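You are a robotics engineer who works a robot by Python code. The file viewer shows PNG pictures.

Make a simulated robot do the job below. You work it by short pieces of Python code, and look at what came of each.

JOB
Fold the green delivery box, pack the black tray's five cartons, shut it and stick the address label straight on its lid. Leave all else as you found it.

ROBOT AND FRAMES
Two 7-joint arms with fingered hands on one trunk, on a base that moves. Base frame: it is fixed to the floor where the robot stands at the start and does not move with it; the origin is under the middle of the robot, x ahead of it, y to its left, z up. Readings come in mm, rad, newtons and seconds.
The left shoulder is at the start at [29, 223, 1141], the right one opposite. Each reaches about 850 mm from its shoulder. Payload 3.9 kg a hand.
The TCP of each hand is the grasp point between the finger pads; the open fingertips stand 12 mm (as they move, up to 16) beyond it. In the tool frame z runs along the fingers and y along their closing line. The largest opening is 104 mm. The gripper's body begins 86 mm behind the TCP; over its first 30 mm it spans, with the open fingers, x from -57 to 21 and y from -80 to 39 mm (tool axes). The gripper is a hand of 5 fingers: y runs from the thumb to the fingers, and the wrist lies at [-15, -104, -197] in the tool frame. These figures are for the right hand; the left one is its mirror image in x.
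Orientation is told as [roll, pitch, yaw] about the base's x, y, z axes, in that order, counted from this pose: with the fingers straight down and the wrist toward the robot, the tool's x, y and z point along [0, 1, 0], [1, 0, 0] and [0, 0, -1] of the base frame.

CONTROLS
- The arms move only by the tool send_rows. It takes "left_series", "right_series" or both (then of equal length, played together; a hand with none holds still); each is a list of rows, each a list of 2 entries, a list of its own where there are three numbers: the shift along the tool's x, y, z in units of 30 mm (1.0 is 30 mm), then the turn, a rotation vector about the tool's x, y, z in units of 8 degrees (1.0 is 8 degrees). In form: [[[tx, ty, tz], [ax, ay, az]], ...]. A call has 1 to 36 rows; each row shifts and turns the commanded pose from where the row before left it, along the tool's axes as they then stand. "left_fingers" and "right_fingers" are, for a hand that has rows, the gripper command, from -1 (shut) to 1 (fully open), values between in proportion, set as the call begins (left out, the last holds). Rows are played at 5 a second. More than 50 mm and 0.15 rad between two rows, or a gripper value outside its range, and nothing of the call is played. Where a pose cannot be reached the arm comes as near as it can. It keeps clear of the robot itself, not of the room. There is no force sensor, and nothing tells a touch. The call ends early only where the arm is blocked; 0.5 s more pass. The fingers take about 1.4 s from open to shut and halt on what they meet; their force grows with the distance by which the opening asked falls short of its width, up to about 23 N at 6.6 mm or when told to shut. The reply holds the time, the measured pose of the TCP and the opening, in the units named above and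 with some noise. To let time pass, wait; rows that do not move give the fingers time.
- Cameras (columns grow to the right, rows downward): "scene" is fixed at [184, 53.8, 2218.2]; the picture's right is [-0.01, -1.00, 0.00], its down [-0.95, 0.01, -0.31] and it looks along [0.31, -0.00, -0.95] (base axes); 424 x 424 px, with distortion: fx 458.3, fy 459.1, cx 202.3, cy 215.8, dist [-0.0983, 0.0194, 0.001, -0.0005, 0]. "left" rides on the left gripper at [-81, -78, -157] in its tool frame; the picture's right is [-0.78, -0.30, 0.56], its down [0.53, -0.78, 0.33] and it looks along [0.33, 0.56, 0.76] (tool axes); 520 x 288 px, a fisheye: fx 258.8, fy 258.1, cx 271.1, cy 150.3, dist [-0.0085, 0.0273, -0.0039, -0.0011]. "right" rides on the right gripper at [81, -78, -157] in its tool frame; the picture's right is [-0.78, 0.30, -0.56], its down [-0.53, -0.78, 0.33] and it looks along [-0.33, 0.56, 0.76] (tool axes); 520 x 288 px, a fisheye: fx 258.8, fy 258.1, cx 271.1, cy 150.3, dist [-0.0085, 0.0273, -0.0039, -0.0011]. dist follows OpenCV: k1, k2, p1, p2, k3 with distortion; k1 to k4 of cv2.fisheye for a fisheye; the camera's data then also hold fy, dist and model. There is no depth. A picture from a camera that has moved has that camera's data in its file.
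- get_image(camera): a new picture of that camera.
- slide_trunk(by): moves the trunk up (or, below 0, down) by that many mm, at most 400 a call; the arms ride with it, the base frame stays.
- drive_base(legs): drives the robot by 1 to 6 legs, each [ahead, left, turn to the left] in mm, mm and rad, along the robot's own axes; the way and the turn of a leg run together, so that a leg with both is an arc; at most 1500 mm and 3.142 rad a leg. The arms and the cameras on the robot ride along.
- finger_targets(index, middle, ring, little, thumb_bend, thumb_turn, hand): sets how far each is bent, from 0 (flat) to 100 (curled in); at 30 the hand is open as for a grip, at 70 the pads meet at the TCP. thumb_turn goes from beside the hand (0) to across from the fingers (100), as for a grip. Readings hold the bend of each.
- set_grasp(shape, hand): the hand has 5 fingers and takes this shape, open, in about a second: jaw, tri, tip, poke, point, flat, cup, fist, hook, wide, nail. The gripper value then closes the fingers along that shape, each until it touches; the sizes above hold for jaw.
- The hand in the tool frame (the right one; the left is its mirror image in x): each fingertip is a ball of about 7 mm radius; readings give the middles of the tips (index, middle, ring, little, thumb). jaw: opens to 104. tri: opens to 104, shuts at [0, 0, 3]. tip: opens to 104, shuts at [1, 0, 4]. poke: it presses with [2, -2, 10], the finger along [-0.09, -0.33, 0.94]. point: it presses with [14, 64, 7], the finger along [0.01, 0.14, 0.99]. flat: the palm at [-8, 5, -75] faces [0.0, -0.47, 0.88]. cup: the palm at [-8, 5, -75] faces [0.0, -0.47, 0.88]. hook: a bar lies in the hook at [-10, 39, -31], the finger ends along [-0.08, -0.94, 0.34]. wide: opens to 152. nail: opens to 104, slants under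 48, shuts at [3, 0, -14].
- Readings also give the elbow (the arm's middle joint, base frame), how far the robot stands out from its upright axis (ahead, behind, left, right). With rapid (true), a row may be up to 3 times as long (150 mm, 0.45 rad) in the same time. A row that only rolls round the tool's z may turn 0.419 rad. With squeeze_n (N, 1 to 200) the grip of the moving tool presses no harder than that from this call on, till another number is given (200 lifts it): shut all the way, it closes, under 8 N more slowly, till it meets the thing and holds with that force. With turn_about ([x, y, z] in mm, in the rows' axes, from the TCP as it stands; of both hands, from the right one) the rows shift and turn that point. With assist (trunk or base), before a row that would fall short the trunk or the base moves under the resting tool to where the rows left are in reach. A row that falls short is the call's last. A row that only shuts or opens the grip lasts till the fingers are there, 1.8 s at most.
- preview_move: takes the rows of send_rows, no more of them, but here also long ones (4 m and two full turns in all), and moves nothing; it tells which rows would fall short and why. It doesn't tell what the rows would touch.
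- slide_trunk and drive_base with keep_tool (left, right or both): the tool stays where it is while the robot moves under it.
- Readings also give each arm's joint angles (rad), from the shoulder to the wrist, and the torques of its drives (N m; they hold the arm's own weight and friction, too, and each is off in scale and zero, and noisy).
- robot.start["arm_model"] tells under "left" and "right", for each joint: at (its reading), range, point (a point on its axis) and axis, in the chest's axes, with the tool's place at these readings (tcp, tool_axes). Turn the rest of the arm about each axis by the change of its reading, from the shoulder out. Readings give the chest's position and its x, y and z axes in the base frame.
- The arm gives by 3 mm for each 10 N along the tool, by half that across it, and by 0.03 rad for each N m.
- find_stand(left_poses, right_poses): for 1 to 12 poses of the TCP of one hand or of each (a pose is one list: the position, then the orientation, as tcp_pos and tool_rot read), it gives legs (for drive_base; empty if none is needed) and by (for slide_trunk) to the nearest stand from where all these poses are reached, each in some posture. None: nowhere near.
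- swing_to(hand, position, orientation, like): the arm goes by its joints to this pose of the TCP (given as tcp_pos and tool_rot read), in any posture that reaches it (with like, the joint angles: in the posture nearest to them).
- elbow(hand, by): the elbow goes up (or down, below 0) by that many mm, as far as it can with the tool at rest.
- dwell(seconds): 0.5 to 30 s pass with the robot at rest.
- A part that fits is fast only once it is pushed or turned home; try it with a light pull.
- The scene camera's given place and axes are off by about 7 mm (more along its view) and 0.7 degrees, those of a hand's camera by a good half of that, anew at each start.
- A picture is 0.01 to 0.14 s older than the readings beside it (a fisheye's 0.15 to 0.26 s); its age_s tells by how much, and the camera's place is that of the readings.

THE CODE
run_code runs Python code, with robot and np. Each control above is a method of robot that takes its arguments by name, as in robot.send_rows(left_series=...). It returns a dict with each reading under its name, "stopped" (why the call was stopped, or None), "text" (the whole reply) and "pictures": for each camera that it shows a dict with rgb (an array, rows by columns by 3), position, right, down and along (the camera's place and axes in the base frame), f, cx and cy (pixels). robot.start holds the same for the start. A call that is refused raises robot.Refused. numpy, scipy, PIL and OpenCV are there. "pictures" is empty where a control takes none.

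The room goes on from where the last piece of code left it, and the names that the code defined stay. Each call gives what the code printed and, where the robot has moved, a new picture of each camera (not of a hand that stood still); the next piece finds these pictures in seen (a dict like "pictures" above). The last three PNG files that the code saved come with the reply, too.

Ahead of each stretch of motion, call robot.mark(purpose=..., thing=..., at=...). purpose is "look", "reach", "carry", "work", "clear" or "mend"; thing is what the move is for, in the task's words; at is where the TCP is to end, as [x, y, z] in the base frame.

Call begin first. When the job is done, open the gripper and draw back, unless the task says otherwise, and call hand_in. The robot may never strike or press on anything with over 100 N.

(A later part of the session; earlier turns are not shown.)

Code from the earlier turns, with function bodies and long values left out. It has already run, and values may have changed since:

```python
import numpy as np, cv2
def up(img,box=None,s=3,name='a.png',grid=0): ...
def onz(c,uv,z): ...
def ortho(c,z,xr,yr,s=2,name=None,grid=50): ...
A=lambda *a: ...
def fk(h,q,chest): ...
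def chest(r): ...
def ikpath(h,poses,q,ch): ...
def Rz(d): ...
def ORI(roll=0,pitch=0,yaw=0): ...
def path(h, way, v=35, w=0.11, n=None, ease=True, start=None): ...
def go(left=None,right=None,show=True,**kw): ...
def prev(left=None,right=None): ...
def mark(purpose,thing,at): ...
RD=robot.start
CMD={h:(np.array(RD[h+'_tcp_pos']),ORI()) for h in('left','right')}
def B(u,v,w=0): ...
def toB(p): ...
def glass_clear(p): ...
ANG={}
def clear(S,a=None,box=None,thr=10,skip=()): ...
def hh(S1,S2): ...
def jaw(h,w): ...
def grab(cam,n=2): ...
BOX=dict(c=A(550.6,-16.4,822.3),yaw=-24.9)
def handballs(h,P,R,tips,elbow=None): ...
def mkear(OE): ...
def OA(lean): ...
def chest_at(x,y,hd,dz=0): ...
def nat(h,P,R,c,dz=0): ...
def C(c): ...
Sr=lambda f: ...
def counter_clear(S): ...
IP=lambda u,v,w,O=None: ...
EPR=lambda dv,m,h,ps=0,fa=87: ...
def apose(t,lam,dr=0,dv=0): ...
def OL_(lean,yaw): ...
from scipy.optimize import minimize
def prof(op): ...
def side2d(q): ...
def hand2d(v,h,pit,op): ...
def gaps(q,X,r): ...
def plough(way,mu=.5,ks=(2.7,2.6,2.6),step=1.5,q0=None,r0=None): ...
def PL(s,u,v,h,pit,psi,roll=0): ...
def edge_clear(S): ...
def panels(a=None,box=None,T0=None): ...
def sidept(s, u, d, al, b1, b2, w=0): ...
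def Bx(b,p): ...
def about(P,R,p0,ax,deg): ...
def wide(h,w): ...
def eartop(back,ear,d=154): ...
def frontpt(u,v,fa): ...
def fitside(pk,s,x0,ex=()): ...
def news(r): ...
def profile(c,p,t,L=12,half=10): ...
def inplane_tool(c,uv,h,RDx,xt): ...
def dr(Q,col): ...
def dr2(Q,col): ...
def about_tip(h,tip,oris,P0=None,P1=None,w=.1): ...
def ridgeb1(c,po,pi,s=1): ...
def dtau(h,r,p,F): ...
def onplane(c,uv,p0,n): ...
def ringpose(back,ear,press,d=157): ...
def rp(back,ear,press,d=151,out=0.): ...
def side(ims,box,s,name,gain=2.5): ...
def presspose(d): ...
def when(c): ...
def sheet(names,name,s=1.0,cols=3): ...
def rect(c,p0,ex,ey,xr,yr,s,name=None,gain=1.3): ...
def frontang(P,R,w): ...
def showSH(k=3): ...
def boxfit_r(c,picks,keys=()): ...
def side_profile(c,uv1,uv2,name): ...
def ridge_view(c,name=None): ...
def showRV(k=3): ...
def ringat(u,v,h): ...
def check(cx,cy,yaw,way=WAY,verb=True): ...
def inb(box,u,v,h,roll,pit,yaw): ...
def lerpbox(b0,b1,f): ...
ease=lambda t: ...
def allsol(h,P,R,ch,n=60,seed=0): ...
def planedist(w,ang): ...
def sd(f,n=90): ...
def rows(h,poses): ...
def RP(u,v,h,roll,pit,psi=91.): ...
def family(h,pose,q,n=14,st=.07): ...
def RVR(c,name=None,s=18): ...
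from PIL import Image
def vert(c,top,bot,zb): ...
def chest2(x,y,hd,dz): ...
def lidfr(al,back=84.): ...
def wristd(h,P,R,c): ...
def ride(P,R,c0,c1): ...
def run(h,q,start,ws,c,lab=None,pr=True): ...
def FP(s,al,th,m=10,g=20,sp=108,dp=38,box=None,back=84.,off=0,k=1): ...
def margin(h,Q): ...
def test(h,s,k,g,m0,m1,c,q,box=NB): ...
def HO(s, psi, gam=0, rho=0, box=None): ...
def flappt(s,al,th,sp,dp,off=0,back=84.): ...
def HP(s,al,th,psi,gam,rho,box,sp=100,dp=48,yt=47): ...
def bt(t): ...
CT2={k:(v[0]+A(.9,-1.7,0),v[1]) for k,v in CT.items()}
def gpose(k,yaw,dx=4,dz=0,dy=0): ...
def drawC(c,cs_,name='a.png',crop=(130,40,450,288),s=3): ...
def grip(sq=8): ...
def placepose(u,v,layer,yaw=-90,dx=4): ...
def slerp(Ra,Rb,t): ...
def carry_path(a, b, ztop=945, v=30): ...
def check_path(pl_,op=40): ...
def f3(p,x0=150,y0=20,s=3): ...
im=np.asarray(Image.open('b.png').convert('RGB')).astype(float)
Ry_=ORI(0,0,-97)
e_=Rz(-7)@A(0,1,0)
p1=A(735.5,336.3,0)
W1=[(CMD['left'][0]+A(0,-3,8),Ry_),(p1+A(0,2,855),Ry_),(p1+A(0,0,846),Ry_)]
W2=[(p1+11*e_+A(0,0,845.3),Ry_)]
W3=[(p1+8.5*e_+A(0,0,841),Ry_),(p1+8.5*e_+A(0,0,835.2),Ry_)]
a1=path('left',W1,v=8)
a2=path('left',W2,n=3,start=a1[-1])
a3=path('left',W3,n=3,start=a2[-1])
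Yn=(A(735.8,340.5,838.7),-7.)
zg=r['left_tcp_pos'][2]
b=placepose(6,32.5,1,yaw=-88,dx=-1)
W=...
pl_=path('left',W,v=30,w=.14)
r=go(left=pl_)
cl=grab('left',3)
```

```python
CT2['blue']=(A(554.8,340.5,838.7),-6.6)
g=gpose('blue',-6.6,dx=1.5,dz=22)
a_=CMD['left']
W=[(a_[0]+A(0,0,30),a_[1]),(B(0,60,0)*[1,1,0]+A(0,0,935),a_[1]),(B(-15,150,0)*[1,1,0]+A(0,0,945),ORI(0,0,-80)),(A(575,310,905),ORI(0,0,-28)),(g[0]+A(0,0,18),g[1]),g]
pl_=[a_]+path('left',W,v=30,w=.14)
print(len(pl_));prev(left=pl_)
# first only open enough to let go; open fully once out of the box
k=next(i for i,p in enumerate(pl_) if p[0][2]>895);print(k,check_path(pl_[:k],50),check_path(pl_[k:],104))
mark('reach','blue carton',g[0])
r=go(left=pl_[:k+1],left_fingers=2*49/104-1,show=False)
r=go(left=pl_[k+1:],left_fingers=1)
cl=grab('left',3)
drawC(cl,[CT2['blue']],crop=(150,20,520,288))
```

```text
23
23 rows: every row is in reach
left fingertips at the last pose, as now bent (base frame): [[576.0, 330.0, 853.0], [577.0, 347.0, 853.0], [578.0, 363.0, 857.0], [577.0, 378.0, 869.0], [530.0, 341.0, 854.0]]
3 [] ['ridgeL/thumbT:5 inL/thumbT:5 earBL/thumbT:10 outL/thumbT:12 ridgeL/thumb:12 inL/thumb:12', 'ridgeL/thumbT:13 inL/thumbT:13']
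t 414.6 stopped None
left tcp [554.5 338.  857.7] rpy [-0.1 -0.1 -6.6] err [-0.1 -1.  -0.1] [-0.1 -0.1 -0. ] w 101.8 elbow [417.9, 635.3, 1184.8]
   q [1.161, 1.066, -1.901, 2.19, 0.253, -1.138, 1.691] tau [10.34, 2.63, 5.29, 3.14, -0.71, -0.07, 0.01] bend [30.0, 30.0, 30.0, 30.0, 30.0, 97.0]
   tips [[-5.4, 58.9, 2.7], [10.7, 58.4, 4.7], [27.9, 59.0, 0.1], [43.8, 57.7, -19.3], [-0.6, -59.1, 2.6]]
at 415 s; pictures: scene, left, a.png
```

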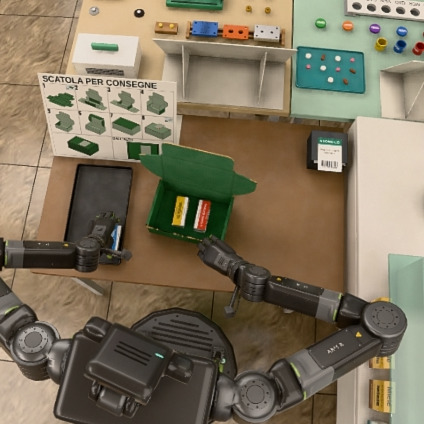

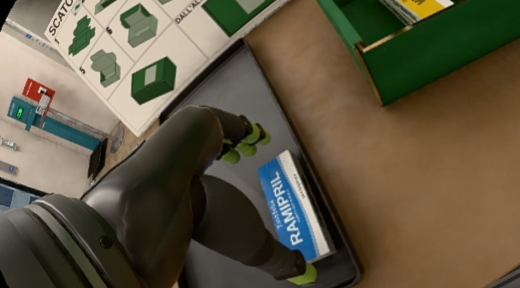

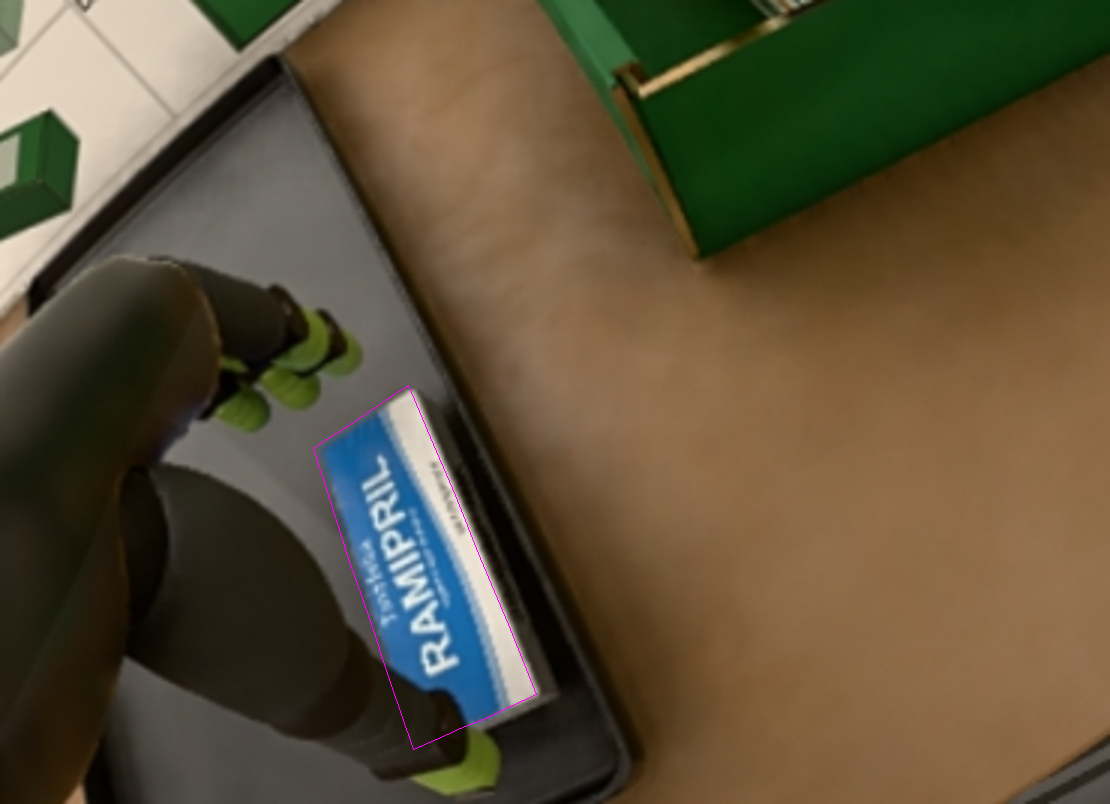

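```python
P_,R_=CMD['left'];gb=(P_+A(-.6,.3,835.8-P_[2]),R_)
mark('reach','blue carton',gb[0])
r=go(left=path('left',[gb],n=4))
assert r['left_tcp_pos'][2]<838.5
r=grip()
cl=grab('left',3)
drawC(cl,[CT2['blue']],crop=(150,20,520,288))
cs=grab('scene',4)
ortho(C(cs),854.5,(540,720),(-20,200),s=4,name='b.png',grid=20)
```

```text
t 415.6 stopped None
left tcp [555.6 339.2 836.7] rpy [-0.1 -0.1 -6.6] err [ 1.6 -0.1  0.9] [-0.1 -0.1 -0. ] w 101.8 elbow [419.5, 631.3, 1176.6]
   q [1.11, 1.042, -1.904, 2.136, 0.201, -1.108, 1.719] tau [10.4, 2.53, 4.84, 2.76, -0.85, -0.13, 0.1] bend [30.0, 30.0, 30.0, 30.0, 30.0, 97.0]
   tips [[-5.4, 58.9, 2.7], [10.7, 58.4, 4.7], [27.9, 59.0, 0.1], [43.8, 57.7, -19.3], [-0.6, -59.1, 2.6]]
grip 416.6 91.3 [[-6.0, 53.0, 4.5], [10.5, 53.0, 3.8], [27.8, 48.0, 0.0], [42.9, 55.3, -18.6], [-0.5, -55.4, 3.3]] [555.4, 339.0, 836.8]
at 417 s; pictures: scene, left, a.png, b.png
```

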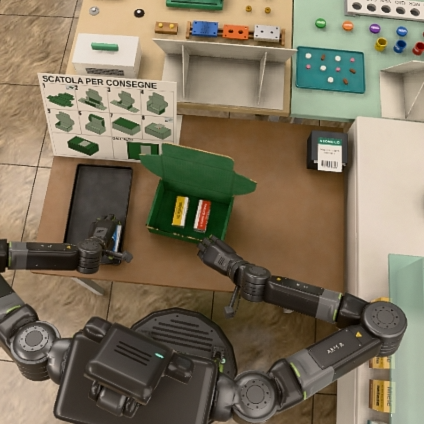

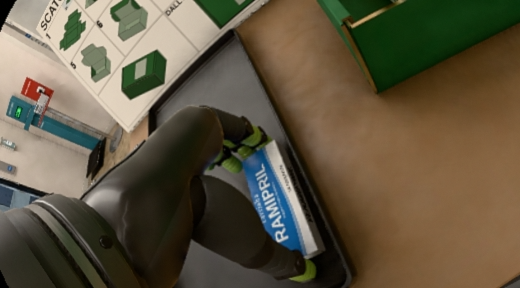

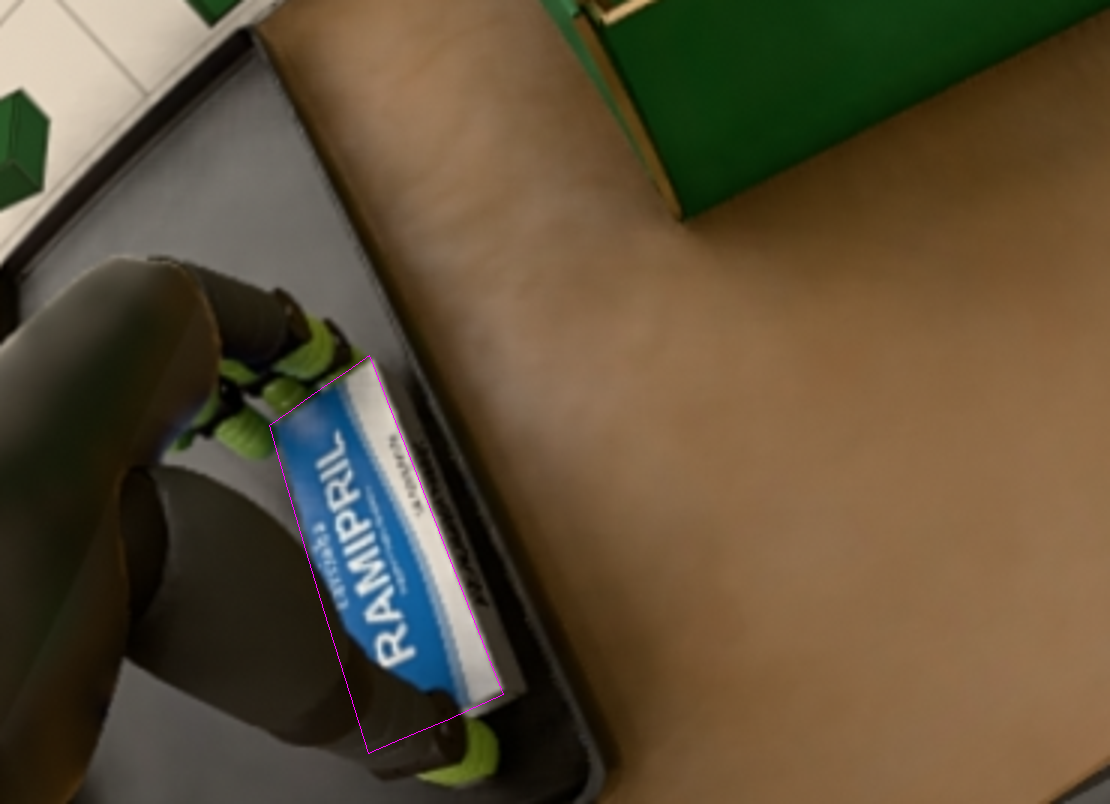

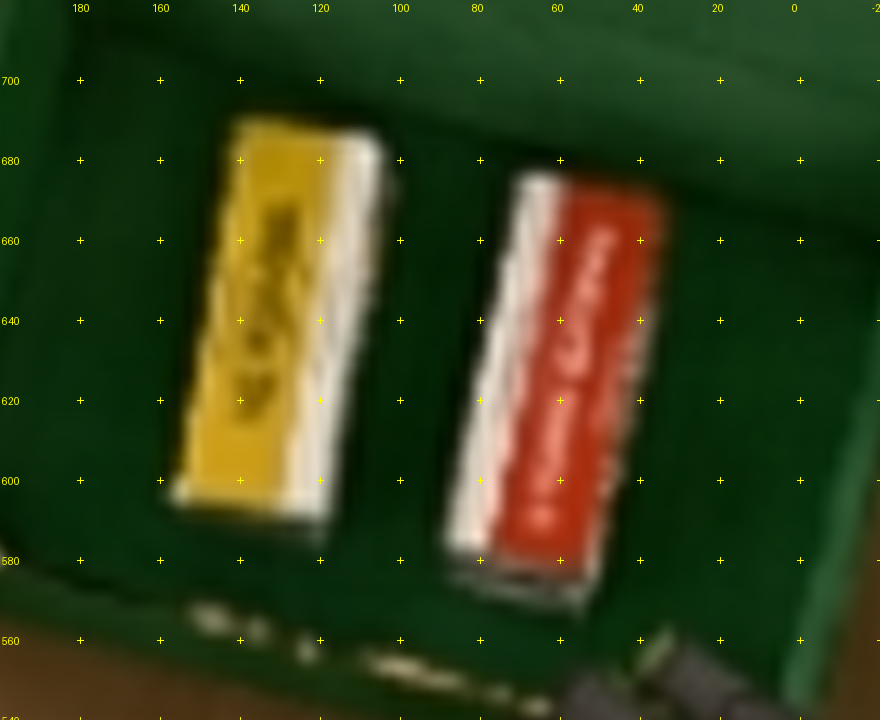

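```python
b=placepose(8,1,2,yaw=-88,dx=1.5);b[0][2]=868.4
a_=CMD['left']
W=[(a_[0]+A(0,2,36),a_[1]),(A(580,305,918),ORI(0,0,-35)),(B(-12,165,0)*[1,1,0]+A(0,0,948),ORI(0,0,-82)),(B(5,45,0)*[1,1,0]+A(0,0,942),b[1]),(b[0]+A(0,0,28),b[1]),b]
pl_=path('left',W,v=30,w=.14)
def check2(pl_):
    return [c_ for c_ in (clear(handballs('left',p[0],p[1],jaw('left',95))+[('carton',p[0]+p[1]@A(x,y,6),6) for x in(-13,13) for y in(-44,0,44)],ANG,thr=14,skip=('base',)) for p in pl_) if c_]
print(len(pl_),check2(pl_));prev(left=pl_)
mark('carry','blue carton',b[0])
r=go(left=pl_)
cl=grab('left',3)
up(cl['rgb'],(130,0,450,288),3,'a.png')
```

```text
23 []
23 rows: every row is in reach
left fingertips at the last pose, as now bent (base frame): [[614.0, 44.0, 864.0], [631.0, 40.0, 864.0], [649.0, 42.0, 868.0], [662.0, 30.0, 887.0], [644.0, 148.0, 865.0]]
t 422.4 stopped None
left tcp [632.2  95.7 868.7] rpy [-3.000e-01  1.000e-01 -1.027e+02] err [0.9 0.1 0.3] [0.2 0.3 0.1] w 91.7 elbow [521.7, 430.5, 1184.0]
   q [1.333, 0.368, -1.826, 1.189, 2.093, -0.757, -1.072] tau [19.25, -0.28, 5.59, 0.65, 0.33, 0.44, -0.01] bend [36.0, 35.0, 40.0, 31.0, 34.0, 98.0]
   tips [[-6.4, 51.1, 3.8], [11.2, 52.2, 4.1], [27.0, 47.8, 0.1], [42.9, 55.3, -18.6], [-0.6, -54.0, 2.5]]
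at 422 s; pictures: scene, left, a.png
```

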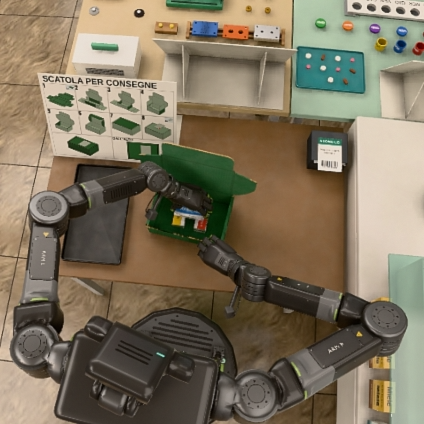

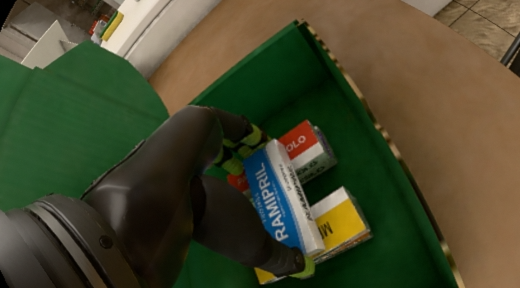

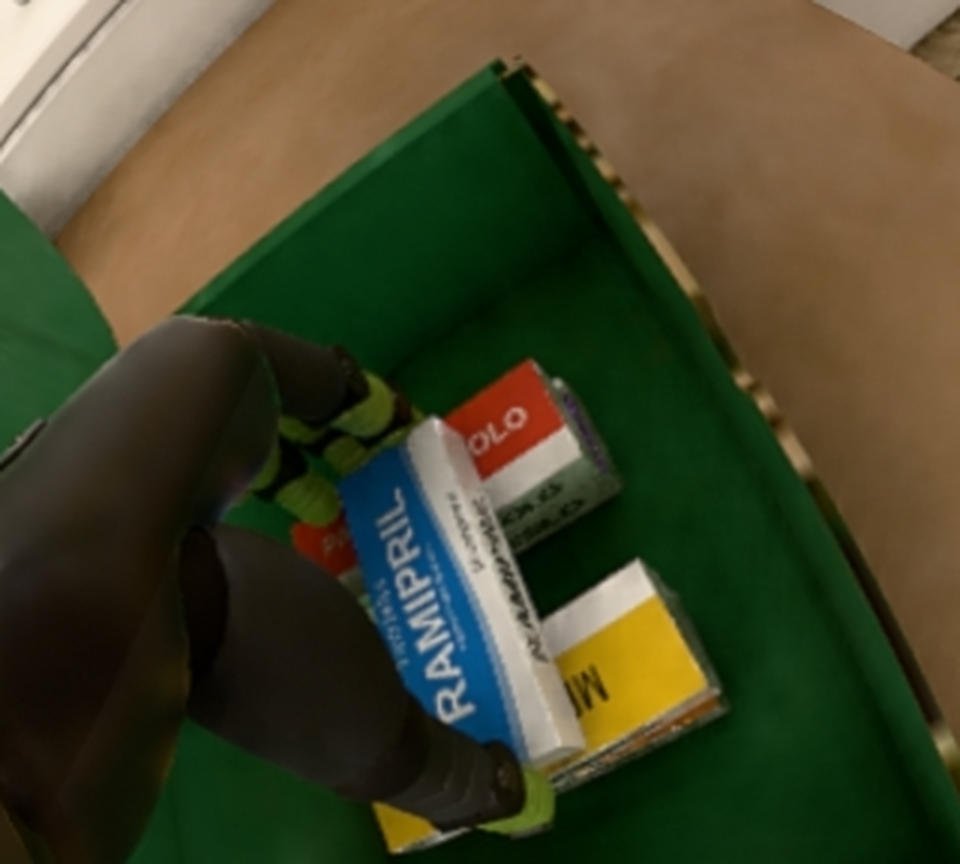

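```python
FLAP=np.array([[1,0],[9,24],[25,42],[45,58],[67,69],[116,69],[140,0]],float)
def flapfr(al,th,s=1,back=84.7):
    H,es,ni=lidfr(al,back);t=np.radians(th);V=A(0,s,0)
    return H+107*V,es,V*np.cos(t)+ni*np.sin(t),-ni*np.cos(t)+V*np.sin(t)
def flapgap(X,r,al,th,s=1):
    O,es,ed,no=flapfr(al,th,s);L=np.c_[(X-O)@es,(X-O)@ed,(X-O)@no];q=L[:,:2]
    a=FLAP;b=np.roll(FLAP,-1,0);e=b-a
    t=np.clip(((q[:,None]-a)*e).sum(2)/(e*e).sum(1),0,1);cp=a+t[...,None]*e;dd=np.linalg.norm(q[:,None]-cp,axis=2);j=dd.argmin(1);c2=cp[np.arange(len(q)),j]
    ins=((e[:,0]*(q[:,None,1]-a[:,1])-e[:,1]*(q[:,None,0]-a[:,0]))<=0).all(1);c2[ins]=q[ins]
    cl_=np.c_[c2,np.clip(L[:,2],-1.5,1.5)];d=np.linalg.norm(L-cl_,axis=1)
    return d-r,cl_,(L-cl_)/np.maximum(d,1e-9)[:,None]@np.array([es,ed,no])
OP=80
TL=jaw('left',OP);SB=handballs('left',np.zeros(3),np.eye(3),TL)
pip=[c for n,c,r in SB if n=='index2'][0];tipc=[c for n,c,r in SB if n=='indexT'][0];print(pip,tipc,[(n,c.round()) for n,c,r in SB if n in('middle2','ring2','little2')][::4])
LK=np.array([tipc+(pip-tipc)*t for t in np.linspace(0,1,28)]);LR=np.linspace(7.3,8,28)
Z0={'c':np.zeros(3),'yaw':0.}
def handfor(al,th,psi,gam,rho,lam=21,se=79):
    # left hand in the box frame so that the index touches the flap: by its link on the edge, later by its tip on the face
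    R=HO(1,psi,gam,rho,Z0);O,es,ed,no=flapfr(al,th);a=R@(tipc-pip);a/=np.linalg.norm(a)
    if a@no>0:
        n=np.cross(a,es);n/=np.linalg.norm(n);n*=np.sign(n@no)
        t=O+se*es+69*ed+1.5*no+7.7*n+lam*a
    else:
        a2=a-(a@no)*no
        t=O+handfor.sd[0]*es+handfor.sd[1]*ed+8.8*no
    if a@no>0: handfor.sd=((t-O)@es,(t-O)@ed)
    return t-R@tipc,R
def design(keys,step=2.):
    K=np.array(keys,float);out=[]
    for j,(a,b) in enumerate(zip(K,K[1:])):
        n=int(abs(b-a)[:2].max()/step)+1
        for i in range(n): x=a+(b-a)*(i+1)/n;out.append((x,handfor(*x),i==n-1))
    return out
def flapsim(D,mu=1.,kl=3.7,kf=2.4,err=(0,0,0),th0=-1.,al0=94.3):
    q=np.array([al0,th0]);rest=np.array([0.,0.]);con=None;res=[];Fm=0
    for x,(p,R),tag in D:
        p=p+err;X=p+LK@R.T
        def E(y):
            f=np.array([al0-y[0],y[1]-th0]);k=np.array([kl/2,kf]);yl=rest/.535+8;d=f-rest
            e=np.where(f<yl,.5*k*d*d,.5*k*(yl-rest)**2+k*(yl-rest)*(f-yl)+.5*.465*k*(f-yl)**2).sum()+(k*5*np.sqrt((y-q)**2+.003)).sum()
            e=e/57.3+14*np.sin(np.radians(y[0]))
            g,c_,n=flapgap(X,LR,*y);e+=.5*2*min(g.min(),0)**2
            if con:
                O,es,ed,no=flapfr(*y);sl=(p+R@con[0])-(O+con[1]@np.array([es,ed,no]));sl=sl-(sl@con[2])*con[2]-con[4];e+=mu*con[3]*np.sqrt(sl@sl+.004)
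            return e
        q=minimize(E,q,method='Nelder-Mead',options=dict(xatol=.02,fatol=1e-3,initial_simplex=np.vstack([q,q+np.diag([-.7,.7])]))).x
        rest=np.maximum(rest,.535*(np.array([al0-q[0],q[1]-th0])-8))
        g,c_,n=flapgap(X,LR,*q);j=g.argmin();con=None
        if g[j]<0:
            O,es,ed,no=flapfr(*q);w=O+c_[j]@np.array([es,ed,no]);con=(R.T@(w-p),c_[j],n[j],-2*g[j],np.zeros(3));Fm=max(Fm,-2*g[j])
        if tag: res.append(f"{q[0]:.0f}/{q[1]:.0f}@{c_[j][0]:.0f},{c_[j][1]:.0f}")
    return ' '.join(res),round(Fm,1)
keys=[(100,-1,57,12,24),(94,0,57,12,24),(83,7,57,12,24),(83,22,57,12,24),(85,45,57,12,24),(85,70,57,14,24),(80,101,57,22,24),(52,101,57,56,24)]
D=design(keys);print(len(D),handfor.sd)
import time;t0=time.time()
for kw in [dict(),dict(mu=.6),dict(mu=1.4),dict(err=A(0,3,0)),dict(err=A(0,-3,0)),dict(kl=2.6),dict(kl=2.6,mu=.6)]:
    print(kw,flapsim(D,**kw))
print(time.time()-t0)
```

```text
[ -6.          51.33241006 -34.5214522 ] [-6.         47.          3.23076923] [('middle2', array([ 11.,  64., -34.])), ('ring2', array([ 28.,  56., -39.])), ('little2', array([ 43.,  41., -51.]))]
74 (np.float64(69.02750921691585), np.float64(50.7562901092656))
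{} ('93/-1@79,69 83/7@79,69 83/21@79,69 84/44@80,69 83/68@71,48 76/100@72,46 48/100@72,46', np.float64(2.9))
{'mu': 0.6} ('93/-1@79,69 82/6@79,69 81/20@80,69 81/42@84,69 80/66@73,45 74/101@74,43 46/101@74,43', np.float64(3.2))
{'mu': 1.4} ('93/-1@79,69 84/7@79,69 83/21@79,69 85/44@79,69 83/68@70,49 77/100@72,47 48/100@72,47', np.float64(2.9))
{'err': array([0., 3., 0.])} ('94/-1@78,69 85/5@76,69 84/20@77,69 86/43@77,69 84/66@69,52 79/96@70,49 51/97@70,49', np.float64(2.6))
{'err': array([ 0., -3.,  0.])} ('91/-1@80,69 80/6@81,69 80/21@83,69 82/44@84,69 80/69@73,44 73/105@75,42 45/105@75,42', np.float64(3.3))
{'kl': 2.6} ('93/-1@79,69 77/0@79,69 78/17@82,69 82/42@83,69 81/66@72,46 74/101@74,44 46/101@74,43', np.float64(3.1))
{'kl': 2.6, 'mu': 0.6} ('93/-1@79,69 78/1@79,69 65/3@85,69 51/4@102,65 44/4@112,47 38/4@87,0 10/2@86,0', np.float64(0.7))
6.221850395202637
at 422 s; pictures: none, as the robot has not moved
```

```python
import functools
_hf=handfor
def design(keys,step=2.,**kw):
    K=np.array(keys,float);out=[]
    for j,(a,b) in enumerate(zip(K,K[1:])):
        n=int(abs(b-a)[:2].max()/step)+1
        for i in range(n): x=a+(b-a)*(i+1)/n;out.append((x,handfor(*x,**kw),i==n-1))
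    return out
keys=[(100,-1,62,6,20),(94,0,62,6,20),(81,8,62,6,20),(82,24,62,6,20),(86,48,62,6,20),(87,72,60,12,22),(83,101,56,24,24),(55,101,56,56,24)]
D=design(keys,se=73,lam=20);print(len(D),handfor.sd)
for kw in [dict(),dict(mu=.6),dict(err=A(0,4,0)),dict(err=A(0,-4,0)),dict(err=A(0,0,-4)),dict(kl=2.6),dict(kl=2.6,mu=.6),dict(kf=3.2),dict(kf=3.2,mu=.7)]:
    print(kw,flapsim(D,**kw))
M=np.diag([1.,-1,1])
def toworld(p,R,s,box=None,dv=0):
    box=box or BOX;Q=Rz(box['yaw']);p=p+A(0,dv,0)
    if s<0: p,R=M@p,M@R@np.diag([-1.,1,1])
    return box['c']+Q@p,Q@R
chR=chest(RD)
for h,s in(('left',1),('right',-1)):
    P=[toworld(*d[1],s) for d in D]
    q=ikpath(h,[P[0]]*5,np.array([.9,.75,-1.2,1.9,.05,-1.1,2.6]),chR)[-1][0]
    o=ikpath(h,P,q,chR);Q=np.array([x[0] for x in o]);print(h,round(max(x[1] for x in o),1),round(margin(h,Q),2),Q[0].round(2),Q[50].round(2),Q[-1].round(2),o[0][2].round(),o[-1][2].round(),min(counter_clear(handballs(h,*p,jaw(h,OP),x[2])) for p,x in zip(P[::6],o[::6])))
for x,(p,R),tag in D:
    if tag:
        a=dict(ANG,lid=180-84.7-x[0]+0,flapL=x[1],flapR=x[1]);SL=handballs('left',*toworld(p,R,1),jaw('left',OP));SR=handballs('right',*toworld(p,R,-1),jaw('right',OP))
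        print(x[:2],p.round(),clear(SL,a,thr=9),'| hh',hh(SL,SR))
```

```text
76 (np.float64(65.89586358963655), np.float64(50.492605544613006))
{} ('93/-1@73,69 82/8@73,69 82/23@73,69 86/47@74,69 85/70@67,49 79/100@69,47 51/100@69,46', np.float64(2.9))
{'mu': 0.6} ('93/-1@73,69 82/8@73,69 81/23@73,69 85/47@75,69 84/69@68,47 78/100@70,45 50/101@70,45', np.float64(3.0))
{'err': array([0., 4., 0.])} ('94/-1@72,69 84/5@70,69 84/21@69,69 88/46@70,69 88/67@65,54 83/95@66,51 55/95@66,51', np.float64(2.9))
{'err': array([ 0., -4.,  0.])} ('90/0@74,69 79/10@76,69 78/24@77,69 82/48@79,69 81/73@70,43 75/107@73,41 47/107@73,41', np.float64(3.5))
{'err': array([ 0.,  0., -4.])} ('94/-1@69,69 82/9@69,69 82/23@69,69 85/47@69,69 85/70@63,49 79/100@65,47 50/100@67,48', np.float64(2.9))
{'kl': 2.6} ('93/-1@73,69 78/5@73,69 80/22@74,69 85/47@74,69 84/70@68,48 79/100@70,46 50/101@70,45', np.float64(3.0))
{'kl': 2.6, 'mu': 0.6} ('93/-1@73,69 76/3@73,69 74/17@77,69 78/43@82,69 78/65@72,41 72/102@74,38 45/102@74,38', np.float64(3.6))
{'kf': 3.2} ('93/-1@73,69 79/6@73,69 81/22@73,69 85/47@74,69 85/69@68,48 79/100@69,46 51/100@69,46', np.float64(3.9))
{'kf': 3.2, 'mu': 0.7} ('93/-1@73,69 78/5@73,69 79/21@74,69 84/46@76,69 84/69@68,47 78/100@70,45 50/100@70,45', np.float64(4.0))
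left 0.0 0.03 [ 0.58  0.59 -1.16  1.61 -0.86 -1.02  2.97] [ 0.49  0.66 -1.21  1.98 -0.64 -1.23  2.66] [ 0.73  0.6  -1.07  2.03  0.37 -1.56  2.23] [ 395.  528. 1030.] [ 430.  524. 1061.] (536, 'thumbT')
right 0.0 0.03 [ 0.65  0.52 -1.31  1.61 -0.81 -1.25  2.97] [ 0.58  0.52 -1.34  1.94 -0.65 -1.45  2.69] [ 0.72  0.45 -1.08  2.    0.27 -1.7   2.31] [ 255. -218. 1032.] [ 283. -205. 1041.] (107, 'fore')
[94.  0.] [ 84. 136. 128.] flapL/index2:0 flapL/index1:9 | hh thumbT-thumbT:176
[81.  8.] [ 58. 136. 128.] flapL/index2:0 flapL/index1:8 | hh thumbT-thumbT:175
[82. 24.] [ 41. 131. 125.] flapL/index2:0 flapL/index1:8 flapL/middle2:9 flapL/middleT:9 | hh thumbT-thumbT:165
[86. 48.] [ 22. 114. 126.] flapL/index2:1 flapL/indexT:4 flapL/middleT:6 flapL/middle2:8 | hh thumbT-thumbT:133
[87. 72.] [  5.  97. 127.] flapL/indexT:1 flapL/index2:3 flapL/middleT:5 | hh thumbT-thumbT:100
[ 83. 101.] [-10.  74. 130.] flapL/indexT:1 flapL/index2:6 flapL/middleT:9 | hh thumbT-thumbT:59
[ 55. 101.] [-29.  74. 115.] flapL/indexT:1 outL/ringT:3 ridgeL/ringT:3 flapL/index2:5 ridgeL/middleT:7 inL/middleT:7 inL/ringT:7 earFL/ringT:8 outL/middleT:8 | hh thumbT-thumbT:59
at 422 s; pictures: none, as the robot has not moved
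```

```python
def flapfric(al,mub,Mf=87):
    # both flaps rubbing on the walls
    P=np.concatenate([FLAP[i]+np.linspace(0,1,20)[:,None]*(FLAP[i+1]-FLAP[i]) for i in range(1,5)])
    ins=P[np.degrees(np.arctan2(P[:,1],P[:,0]))>al]
    if not len(ins): return 0
    dmax=ins[:,1].max();c=ins[ins[:,1]>dmax-.3]
    return 2*mub*Mf/dmax*np.linalg.norm(c.mean(0))
def tuckfr(al,ta,back=84.7):
    H,es,ni=lidfr(al,back);t=np.radians(ta)
    return H+147*es,es*np.cos(t)+ni*np.sin(t),-ni*np.cos(t)+es*np.sin(t)
def tucksim(keys,mu=1.,mub=.4,kl=3.7,kt=3.6,al0=54.,err=(0,0,0),verb=False):
    K=np.array(keys,float);q=np.array([al0,0.]);rest=np.array([.535*(95-al0-8),0]);con=None;res=[];Fm=0;k=np.array([kl,kt])
    for a,b in zip(K,K[1:]):
        n=int(max(abs(b-a)[0]*2.5,abs(b-a)[1])/1.5)+1
        for i in range(n):
            x=a+(b-a)*(i+1)/n;O,et,no=tuckfr(x[0],x[1]);X=O+x[2]*et+8.8*no+err;R=ORI(0,-x[3],0);ff=flapfric(q[0],mub)
            def gap(y):
                O,et,no=tuckfr(*y);L=A((X-O)@et,(X-O)@no,0)[:2];c_=np.clip(L,[-147,-1.5],[72,1.5]);d=np.linalg.norm(L-c_);nn=(L-c_)/d
                return d-7.3,c_,nn[0]*et+nn[1]*no,O+c_[0]*et+c_[1]*no
            def E(y):
                f=np.array([95-y[0],y[1]]);yl=rest/.535+8;d=f-rest
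                e=np.where(f<yl,.5*k*d*d,.5*k*(yl-rest)**2+k*(yl-rest)*(f-yl)+.5*.465*k*(f-yl)**2).sum()+((k*5+[ff,0])*np.sqrt((y-q)**2+.001)).sum()
                e=e/57.3+24*np.sin(np.radians(y[0]));e+=.5*2*min(gap(y)[0],0)**2
                if con:
                    O,et,no=tuckfr(*y);sl=X+R@con[0]-(O+con[1][0]*et+con[1][1]*no);sl-=(sl@con[2])*con[2];e+=mu*con[3]*np.sqrt(sl@sl+.004)
                return e
            q=minimize(E,q,method='Nelder-Mead',options=dict(xatol=.01,fatol=1e-3,initial_simplex=np.vstack([q,q+np.diag([-.4,.7])]))).x
            rest=np.maximum(rest,.535*(np.array([95-q[0],q[1]])-8));g,c_,nn,w=gap(q);con=(R.T@(w-X),c_,nn,-2*g) if g<0 else None;Fm=max(Fm,-2*g)
        res.append(f"{q[0]:.0f}/{q[1]:.0f}@{c_[0]:.0f}")
    return ' '.join(res),round(Fm,1)
print([round(flapfric(a,.4)) for a in(65,60,54,46,40,30,20)])
TK=[(57,0,62,0),(54,0,62,0),(47,8,61,0),(44,25,59,5),(43,60,55,15),(42,90,52,25),(38,110,50,30),(24,110,50,35)]
for kw in [dict(),dict(mu=.7),dict(mu=.7,mub=.25),dict(mu=1,mub=.25),dict(mub=.7),dict(mu=.5,mub=.4),dict(kt=4.5,mu=.8,mub=.3)]:
    print(kw,tucksim(TK,**kw))
for dz,rho,gam in[(120,28,8),(120,32,6),(60,22,6),(60,28,8)]:
    c2=chest2(142,184,-12,dz)
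    keys=[(100,-1,62,gam,rho),(94,0,62,gam,rho),(81,8,62,gam,rho),(82,24,62,gam,rho),(86,48,62,gam,rho),(87,72,60,14,24),(83,101,56,24,24),(58,101,56,56,24)]
    D=design(keys,se=74,lam=20)
    for h,s in(('left',1),('right',-1)):
        P=[toworld(*d[1],s) for d in D]
        q=ikpath(h,[P[0]]*5,np.array([.9,.75,-1.2,1.9,.05,-1.1,2.6]),c2)[-1][0]
        o=ikpath(h,P,q,c2);Q=np.array([x[0] for x in o]);print(dz,rho,np.round(handfor.sd),h,round(max(x[1] for x in o),1),round(margin(h,Q),2),Q[0].round(2),Q[-1].round(2),o[0][2].round())
```

```text
[77, 80, 86, 97, 101, 115, 115]
{} ('54/0@62 48/11@61 44/26@59 43/59@55 42/88@53 38/108@51 24/108@51', np.float64(4.2))
{'mu': 0.7} ('54/0@62 48/12@61 44/25@59 42/56@53 41/87@50 37/107@49 23/108@49', np.float64(4.4))
{'mu': 0.7, 'mub': 0.25} ('55/2@62 47/8@61 41/13@57 30/14@39 22/14@16 15/7@-1 1/6@-1', np.float64(1.7))
{'mu': 1, 'mub': 0.25} ('55/2@62 47/8@61 42/16@58 31/18@40 23/18@16 15/9@-2 1/8@-1', np.float64(1.9))
{'mub': 0.7} ('54/0@62 50/19@62 46/31@61 44/62@58 44/90@56 40/108@55 26/108@55', np.float64(3.9))
{'mu': 0.5, 'mub': 0.4} ('54/0@62 48/12@61 43/22@59 32/24@40 23/22@15 15/12@-2 1/11@-2', np.float64(2.1))
{'kt': 4.5, 'mu': 0.8, 'mub': 0.3} ('54/1@62 47/6@61 39/8@57 29/9@39 22/9@16 15/5@-1 1/4@-1', np.float64(1.7))
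120 28 [65. 51.] left 0.0 0.06 [ 0.75  0.63 -1.41  1.6  -0.76 -1.11  2.95] [ 0.9   0.64 -1.26  2.01  0.45 -1.5   2.36] [ 422.  536. 1065.]
120 28 [65. 51.] right 0.0 0.1 [ 0.74  0.56 -1.43  1.62 -0.73 -1.29  2.9 ] [ 0.8   0.49 -1.16  1.99  0.33 -1.67  2.39] [ 267. -229. 1055.]
120 32 [65. 51.] left 0.0 0.05 [ 0.76  0.63 -1.45  1.57 -0.82 -1.12  2.95] [ 0.91  0.64 -1.27  2.01  0.46 -1.49  2.37] [ 424.  535. 1067.]
120 32 [65. 51.] right 0.0 0.11 [ 0.75  0.55 -1.47  1.59 -0.78 -1.3   2.89] [ 0.8   0.49 -1.17  1.99  0.33 -1.67  2.39] [ 269. -229. 1056.]
60 22 [66. 51.] left 0.0 0.13 [ 0.79  0.68 -1.3   1.79 -0.67 -1.16  2.87] [ 0.96  0.62 -1.11  2.12  0.54 -1.68  2.3 ] [ 430.  549. 1011.]
60 22 [66. 51.] right 0.0 0.14 [ 0.79  0.6  -1.34  1.8  -0.68 -1.35  2.84] [ 0.85  0.44 -1.02  2.1   0.39 -1.87  2.31] [ 273. -243. 1001.]
60 28 [65. 51.] left 0.0 0.24 [ 0.81  0.7  -1.32  1.8  -0.64 -1.16  2.77] [ 0.95  0.62 -1.1   2.12  0.54 -1.68  2.3 ] [ 432.  554. 1018.]
60 28 [65. 51.] right 0.0 0.14 [ 0.81  0.62 -1.36  1.82 -0.64 -1.35  2.73] [ 0.85  0.44 -1.02  2.1   0.38 -1.87  2.31] [ 273. -248. 1007.]
at 422 s; pictures: none, as the robot has not moved
```

```python
rho,gam=27,8
keys=[(100,-1,62,gam,rho),(94,0,62,gam,rho),(81,8,62,gam,rho),(82,24,62,gam,rho),(86,48,62,gam,rho),(87,72,60,14,24),(83,101,56,24,24),(58,101,56,56,24)]
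D=design(keys,se=74,lam=20)
p0,Rh=handfor(101,-1,62,gam,rho,lam=20,se=74)
preL=toworld(p0+A(0,32,0),Rh,1);preR=toworld(p0+A(0,32,0),Rh,-1);print(preL[0],preR[0])
a_=CMD['left']
Rm=ORI(-8,-18,-35)
WL=[(a_[0]+A(0,0,30),a_[1]),(B(0,25,128),a_[1]),(B(-20,110,165),ORI(0,-5,-72)),(B(-15,165,165),Rm),(B(30,178,145),slerp(Rm,preL[1],.62)),preL]
pl_=[a_]+path('left',WL,v=30,w=.135)
Rn=ORI(5,-22,15)
WR=[(B(-125,-135,145),slerp(CMD['right'][1],Rn,.45)),(B(-60,-170,160),Rn),(B(25,-178,145),slerp(Rn,preR[1],.62)),preR]
pr_=path('right',WR,v=30,w=.135);print(len(pl_),len(pr_))
n=len(pl_);pr_=path('right',WR,n=n)
prev(left=pl_,right=pr_)
oL=ikpath('left',pl_,RD['left_joint angles'],chR);oR=ikpath('right',pr_,RD['right_joint angles'],chR)
for i in range(0,n,2):
    SL=handballs('left',*pl_[i],jaw('left',104),oL[i][2]);SR=handballs('right',*pr_[i],jaw('right',80),oR[i][2])
    print(i,oL[i][0].round(1),round(oL[i][1]),clear(SL,ANG,thr=12),'|',oR[i][0].round(1),round(oR[i][1]),oR[i][2].round(),clear(SR,ANG,thr=12),counter_clear(SR),hh(SL,SR))
```

```text
[757.61140758 238.68127775 944.6365914 ] [670.05711951 -93.05478766 944.6365914 ]
30 21
30 rows: every row is in reach
left fingertips at the last pose, as now bent (base frame): [[797.0, 265.0, 965.0], [798.0, 273.0, 950.0], [791.0, 280.0, 936.0], [784.0, 305.0, 931.0], [722.0, 202.0, 926.0]]
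right fingertips at the last pose, as now bent (base frame): [[686.0, -122.0, 961.0], [682.0, -129.0, 946.0], [674.0, -137.0, 933.0], [660.0, -148.0, 925.0], [662.0, -62.0, 932.0]]
0 [ 1.3  0.4 -1.8  1.2  2.1 -0.8 -1.1] 0  | [ 1.3  1.  -1.9  2.3  0.4 -0.6  0.5] 0 [ 234. -335. 1209.]  (59, 'fore') palm-ringT:90
2 [ 1.4  0.4 -1.8  1.3  2.1 -0.8 -1. ] 0  | [ 1.3  1.  -1.8  2.3  0.4 -0.6  0.6] 0 [ 219. -340. 1204.]  (51, 'fore') index1-ringT:88
4 [ 1.5  0.5 -1.8  1.3  2.1 -0.8 -1. ] 0  | [ 1.2  1.1 -1.7  2.4  0.3 -0.7  0.7] 0 [ 203. -345. 1199.]  (45, 'fore') index1-ringT:89
6 [ 1.5  0.5 -1.8  1.4  2.1 -0.8 -0.9] 0  | [ 1.1  1.1 -1.7  2.4  0.3 -0.7  0.9] 0 [ 186. -349. 1196.]  (40, 'fore') index1-middle1:108
8 [ 1.6  0.7 -1.9  1.6  2.  -0.7 -0.7] 0  | [ 1.1  1.2 -1.6  2.3  0.3 -0.6  1. ] 0 [ 176. -351. 1197.]  (39, 'fore') indexT-indexT:138
10 [ 1.7  0.8 -2.   1.8  1.7 -0.5 -0.2] 0  | [ 1.1  1.2 -1.6  2.3  0.3 -0.6  1.2] 0 [ 173. -351. 1195.]  (37, 'fore') indexT-indexT:183
12 [ 1.7  1.  -2.   1.9  1.3 -0.4  0.3] 0  | [ 1.   1.2 -1.5  2.2  0.2 -0.6  1.3] 0 [ 172. -349. 1183.]  (27, 'fore') indexT-indexT:225
14 [ 1.5  1.1 -1.8  2.   0.9 -0.5  0.8] 0  | [ 0.9  1.1 -1.4  2.2 -0.  -0.7  1.6] 0 [ 168. -344. 1163.]  (12, 'fore') indexT-indexT:269
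16 [ 1.2  1.1 -1.6  2.   0.5 -0.5  1.2] 0  | [ 0.7  1.1 -1.3  2.1 -0.3 -0.7  1.8] 0 [ 162. -335. 1137.]  (-1, 'fore') cam-cam:283
18 [ 1.   1.1 -1.4  2.1  0.1 -0.6  1.6] 0  | [ 0.6  1.  -1.2  2.1 -0.5 -0.8  2.1] 0 [ 160. -321. 1107.]  (2, 'fore') cam-cam:280
20 [ 0.8  1.1 -1.2  2.  -0.2 -0.6  1.9] 0  | [ 0.5  0.9 -1.1  2.  -0.6 -0.8  2.2] 0 [ 161. -304. 1079.]  (20, 'fore') cam-cam:279
22 [ 0.6  1.  -1.1  2.  -0.5 -0.6  2.2] 0  | [ 0.4  0.8 -1.1  1.9 -0.7 -0.9  2.4] 0 [ 167. -284. 1055.]  (40, 'fore') cam-cam:276
24 [ 0.5  0.9 -1.   1.9 -0.6 -0.7  2.4] 0  | [ 0.4  0.7 -1.   1.9 -0.8 -0.9  2.5] 0 [ 175. -263. 1035.]  (62, 'fore') cam-cam:268
26 [ 0.4  0.8 -0.9  1.8 -0.7 -0.8  2.6] 0  | [ 0.4  0.6 -1.   1.8 -0.8 -1.   2.6] 0 [ 185. -242. 1018.]  (84, 'fore') cam-cam:255
28 [ 0.4  0.7 -0.9  1.7 -0.8 -0.8  2.7] 0  | [ 0.4  0.6 -1.   1.7 -0.9 -1.   2.7] 0 [ 196. -220. 1005.]  (101, 'fore') cam-cam:240
at 422 s; pictures: scene
```

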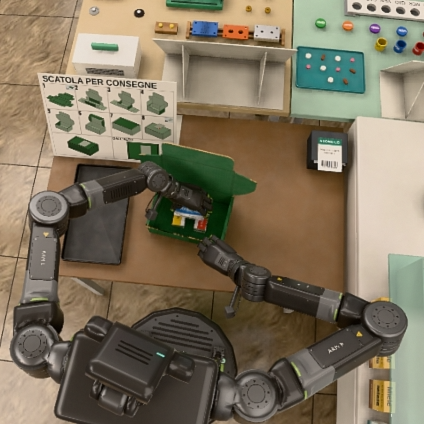

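```python
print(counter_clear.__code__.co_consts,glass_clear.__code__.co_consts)
cs=grab('scene',3);up(cs['rgb'],(320,220,424,424),5,'a.png',grid=20)
for z in(1104,925): print(z,[onz(C(cs),p,z).round() for p in[(388,255),(390,330),(393.5,420)]])
print('elbow edge',[onz(C(cs),p,1213).round() for p in[(407,320),(360,320)]],RD['right_elbow'])
print([(n,c.round(),r) for n,c,r in handballs('right',*CMD['right'],RD['right_fingertips'],np.array(RD['right_elbow'])) if n=='fore'])
for x in family('right',CMD['right'],RD['right_joint angles'],n=12)[:12][::-1]+family('right',CMD['right'],RD['right_joint angles'],n=12)[12:][::2]:
    print(x[0].round(1),x[2].round(),counter_clear(handballs('right',*CMD['right'],RD['right_fingertips'],x[2])))
```

```text
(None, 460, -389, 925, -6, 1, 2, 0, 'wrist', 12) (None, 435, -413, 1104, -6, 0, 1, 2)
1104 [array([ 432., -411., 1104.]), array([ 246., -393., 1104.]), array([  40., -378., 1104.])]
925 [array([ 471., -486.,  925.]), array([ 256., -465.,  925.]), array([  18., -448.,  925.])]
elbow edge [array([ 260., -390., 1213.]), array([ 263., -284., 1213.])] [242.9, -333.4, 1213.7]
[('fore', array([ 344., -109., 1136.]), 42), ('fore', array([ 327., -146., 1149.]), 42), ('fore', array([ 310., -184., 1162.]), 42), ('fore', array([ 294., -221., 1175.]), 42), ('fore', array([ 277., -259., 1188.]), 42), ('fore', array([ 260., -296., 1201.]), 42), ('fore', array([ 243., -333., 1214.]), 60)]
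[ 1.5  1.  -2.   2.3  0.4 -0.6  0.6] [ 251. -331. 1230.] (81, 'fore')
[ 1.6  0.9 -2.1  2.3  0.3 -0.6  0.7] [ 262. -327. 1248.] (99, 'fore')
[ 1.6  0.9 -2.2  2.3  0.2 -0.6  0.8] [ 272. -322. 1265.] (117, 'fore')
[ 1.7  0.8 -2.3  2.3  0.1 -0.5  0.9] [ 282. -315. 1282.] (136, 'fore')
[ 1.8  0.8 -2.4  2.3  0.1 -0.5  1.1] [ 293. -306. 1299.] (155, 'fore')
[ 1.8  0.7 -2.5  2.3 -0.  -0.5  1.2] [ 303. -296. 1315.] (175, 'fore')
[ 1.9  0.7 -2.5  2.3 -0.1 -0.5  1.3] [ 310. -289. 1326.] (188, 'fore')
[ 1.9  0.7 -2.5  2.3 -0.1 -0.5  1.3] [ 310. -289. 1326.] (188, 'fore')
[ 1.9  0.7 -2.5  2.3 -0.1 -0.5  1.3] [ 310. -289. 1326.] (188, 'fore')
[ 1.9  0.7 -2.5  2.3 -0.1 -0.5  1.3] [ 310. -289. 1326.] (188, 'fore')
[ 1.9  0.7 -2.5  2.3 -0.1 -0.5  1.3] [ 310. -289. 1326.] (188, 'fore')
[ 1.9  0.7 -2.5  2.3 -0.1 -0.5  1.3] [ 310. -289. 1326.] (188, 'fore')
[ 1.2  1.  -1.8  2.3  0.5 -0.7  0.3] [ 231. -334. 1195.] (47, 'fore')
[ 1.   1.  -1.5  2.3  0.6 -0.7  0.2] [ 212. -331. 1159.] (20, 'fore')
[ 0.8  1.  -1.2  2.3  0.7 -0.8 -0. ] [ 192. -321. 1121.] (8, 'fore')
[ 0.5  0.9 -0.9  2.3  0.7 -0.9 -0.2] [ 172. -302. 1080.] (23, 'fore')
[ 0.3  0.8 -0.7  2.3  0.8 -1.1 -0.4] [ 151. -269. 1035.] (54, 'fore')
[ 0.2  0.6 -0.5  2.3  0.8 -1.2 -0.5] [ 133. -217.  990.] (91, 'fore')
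at 422 s; pictures: a.png
```

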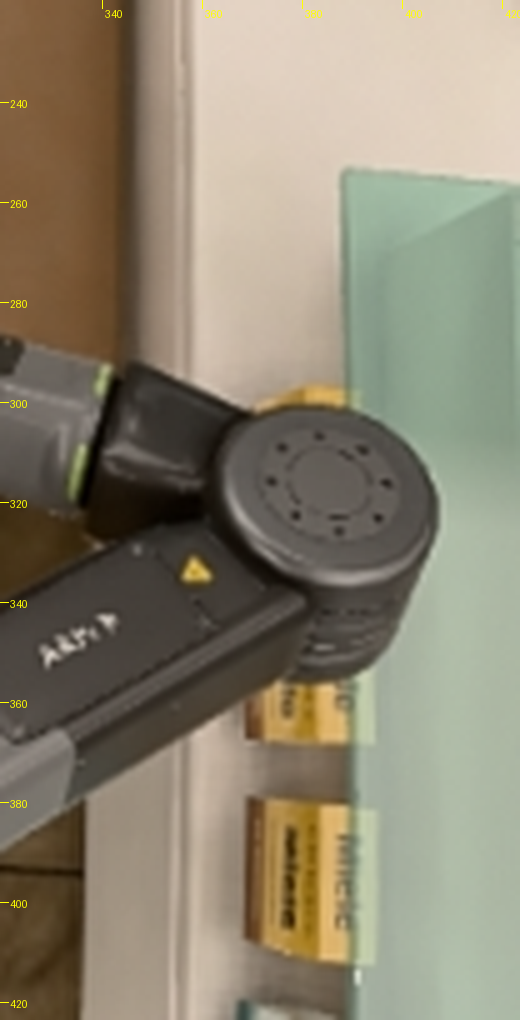

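```python
def swing_check(h,pose,seed,op=80,q0=None,c=None,n=12):
    c=c or chest(RD);q1=ikpath(h,[pose]*5,np.array(seed),c)[-1];q0=np.array(RD[h+'_joint angles'] if q0 is None else q0);print('to',q1[0].round(2),round(q1[1],1),q1[2].round())
    for t in np.linspace(0,1,n+1):
        q=q0+(q1[0]-q0)*t;f_=fk(h,q,c);el=ikpath(h,[(f_[0],f_[1])],q,c)[0][2]
        S=handballs(h,f_[0],f_[1],jaw(h,op),el)
        print(round(t,2),toB(f_[0]).round(),el.round(),clear(S,ANG,thr=25),counter_clear(S),round(min(c_[2]-r_ for n_,c_,r_ in S)))
    return q1[0]
qs=swing_check('right',preR,[.8,.58,-1.45,1.7,-.7,-1.25,2.8])
preR2=toworld(p0+A(-10,70,0),Rh,-1)
qs=swing_check('right',preR2,[.8,.6,-1.45,1.7,-.7,-1.25,2.8])
```

```text
to [ 0.74  0.63 -1.43  1.65 -0.73 -1.25  2.94] 0.0 [ 255. -250. 1061.]
0.0 [-131. -114.  126.] [ 241. -333. 1212.]  (63, 'fore') 933
0.08 [-107. -116.  118.] [ 247. -328. 1201.]  (57, 'fore') 922
0.17 [ -84. -117.  111.] [ 252. -323. 1190.]  (51, 'fore') 913
0.25 [ -60. -118.  105.] [ 256. -317. 1178.]  (46, 'fore') 905
0.33 [ -37. -119.  101.] [ 260. -311. 1165.] outR/thumbT:20 ridgeR/thumbT:20 earFR/thumbT:22 outR/thumb:22 ridgeR/thumb:22 front/thumbT:24 (43, 'fore') 899
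0.42 [ -14. -120.   99.] [ 262. -305. 1153.] outR/thumbT:12 ridgeR/thumbT:12 earFR/thumbT:14 outR/thumb:15 ridgeR/thumb:15 earFR/thumb:17 inR/thumbT:19 inR/thumb:21 (42, 'fore') 894
0.5 [   8. -123.   99.] [ 264. -298. 1140.] earFR/thumbT:6 outR/thumbT:6 ridgeR/thumbT:6 outR/thumb:8 ridgeR/thumb:8 earFR/thumb:10 inR/thumbT:13 inR/thumb:15 flapR/ringT:21 flapR/ring2:23 flapR/middle2:24 flapR/middleT:24 (43, 'fore') 891
0.58 [  29. -126.  100.] [ 265. -291. 1127.] outR/thumbT:0 ridgeR/thumbT:0 earFR/thumbT:3 flapR/ringT:4 outR/thumb:4 ridgeR/thumb:4 flapR/middleT:5 flapR/middle2:6 flapR/ring2:7 inR/thumbT:7 flapR/indexT:8 flapR/middle1:8 earFR/thumb:10 inR/thumb:10 flapR/index2:11 lid/indexT:13 flapR/littleT:13 lid/index2:16 flapR/ring1:16 earBR/thumbT:17 flapR/little2:17 flapR/index1:22 earBR/thumb:23 lid/middleT:24 (46, 'fore') 891
0.67 [  47. -132.  103.] [ 265. -284. 1113.] flapR/middle2:-8 flapR/index2:-6 flapR/indexT:-6 flapR/middleT:-5 flapR/middle1:-4 flapR/ring2:-4 outR/thumbT:-4 ridgeR/thumbT:-4 flapR/ringT:-2 outR/thumb:3 ridgeR/thumb:3 inR/thumbT:3 earBR/thumbT:4 flapR/ring1:6 flapR/index1:7 inR/thumb:8 earBR/thumb:12 earFR/thumbT:13 flapR/littleT:13 flapR/little2:16 earFR/thumb:17 lid/indexT:20 lid/index2:22 (51, 'fore') 893
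0.75 [  64. -139.  107.] [ 264. -276. 1100.] flapR/index2:-8 flapR/index1:-4 outR/thumbT:-3 ridgeR/thumbT:-3 flapR/middle2:-1 flapR/middle1:0 earBR/thumbT:2 inR/thumbT:3 outR/thumb:5 ridgeR/thumb:5 flapR/middleT:7 flapR/indexT:8 earBR/thumb:10 flapR/ring2:10 inR/thumb:10 flapR/ringT:13 flapR/ring1:14 flapR/little2:25 flapR/littleT:25 (58, 'fore') 897
0.83 [  77. -148.  111.] [ 262. -268. 1087.] flapR/index1:0 flapR/index2:0 outR/thumbT:3 ridgeR/thumbT:3 earBR/thumbT:6 inR/thumbT:7 outR/thumb:11 ridgeR/thumb:11 earBR/thumb:13 flapR/middle2:15 inR/thumb:15 flapR/indexT:17 flapR/middle1:19 flapR/middleT:19 (66, 'fore') 903
0.92 [  87. -159.  117.] [ 259. -259. 1074.] outR/thumbT:12 ridgeR/thumbT:12 earBR/thumbT:15 inR/thumbT:16 flapR/index2:17 flapR/thumbT:18 flapR/index1:19 outR/thumb:19 ridgeR/thumb:19 earBR/thumb:21 inR/thumb:23 lid/thumbT:24 flapR/indexT:24 flapR/thumb:24 (75, 'fore') 911
1.0 [  92. -172.  122.] [ 255. -250. 1061.] flapR/thumbT:9 flapR/thumb:15 lid/thumbT:23 outR/thumbT:24 ridgeR/thumbT:24 (83, 'fore') 915
to [ 0.71  0.74 -1.4   1.71 -0.75 -1.21  2.97] 0.0 [ 229. -274. 1070.]
0.0 [-131. -114.  126.] [ 241. -333. 1212.]  (63, 'fore') 933
0.08 [-108. -117.  118.] [ 244. -329. 1201.]  (56, 'fore') 923
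0.17 [ -86. -121.  111.] [ 247. -326. 1190.]  (49, 'fore') 914
0.25 [ -63. -124.  106.] [ 249. -321. 1178.]  (43, 'fore') 906
0.33 [ -41. -128.  102.] [ 250. -317. 1166.]  (38, 'fore') 900
0.42 [ -19. -132.  100.] [ 250. -313. 1154.] outR/thumbT:24 ridgeR/thumbT:24 (35, 'fore') 895
0.5 [   2. -138.   99.] [ 249. -308. 1142.] outR/thumbT:20 earFR/thumbT:21 ridgeR/thumbT:21 outR/thumb:23 ridgeR/thumb:23 earFR/thumb:24 (33, 'fore') 892
0.58 [  22. -146.  100.] [ 248. -303. 1130.] flapR/middleT:11 flapR/middle2:12 flapR/indexT:14 flapR/ringT:14 flapR/middle1:15 flapR/ring2:16 flapR/index2:17 earFR/thumbT:19 outR/thumbT:19 ridgeR/thumbT:19 outR/thumb:22 ridgeR/thumb:22 earFR/thumb:24 flapR/ring1:24 (34, 'fore') 892
0.67 [  40. -155.  103.] [ 246. -297. 1118.] flapR/indexT:-3 flapR/index2:1 flapR/middle2:3 flapR/middleT:3 flapR/middle1:10 flapR/index1:14 earBR/thumbT:18 outR/thumbT:19 ridgeR/thumbT:19 flapR/ring2:20 flapR/ringT:20 earFR/thumbT:22 outR/thumb:23 ridgeR/thumb:23 (36, 'fore') 893
0.75 [  56. -166.  106.] [ 243. -292. 1106.] flapR/index2:1 flapR/indexT:4 flapR/index1:13 flapR/middle2:18 earBR/thumbT:19 flapR/middleT:19 outR/thumbT:22 ridgeR/thumbT:22 (41, 'fore') 897
0.83 [  68. -179.  111.] [ 239. -286. 1093.] flapR/index2:21 flapR/indexT:22 (46, 'fore') 904
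0.92 [  77. -194.  117.] [ 234. -280. 1082.]  (51, 'fore') 911
1.0 [  82. -210.  122.] [ 229. -274. 1070.] flapR/thumbT:23 (57, 'fore') 915
at 422 s; pictures: none, as the robot has not moved
```

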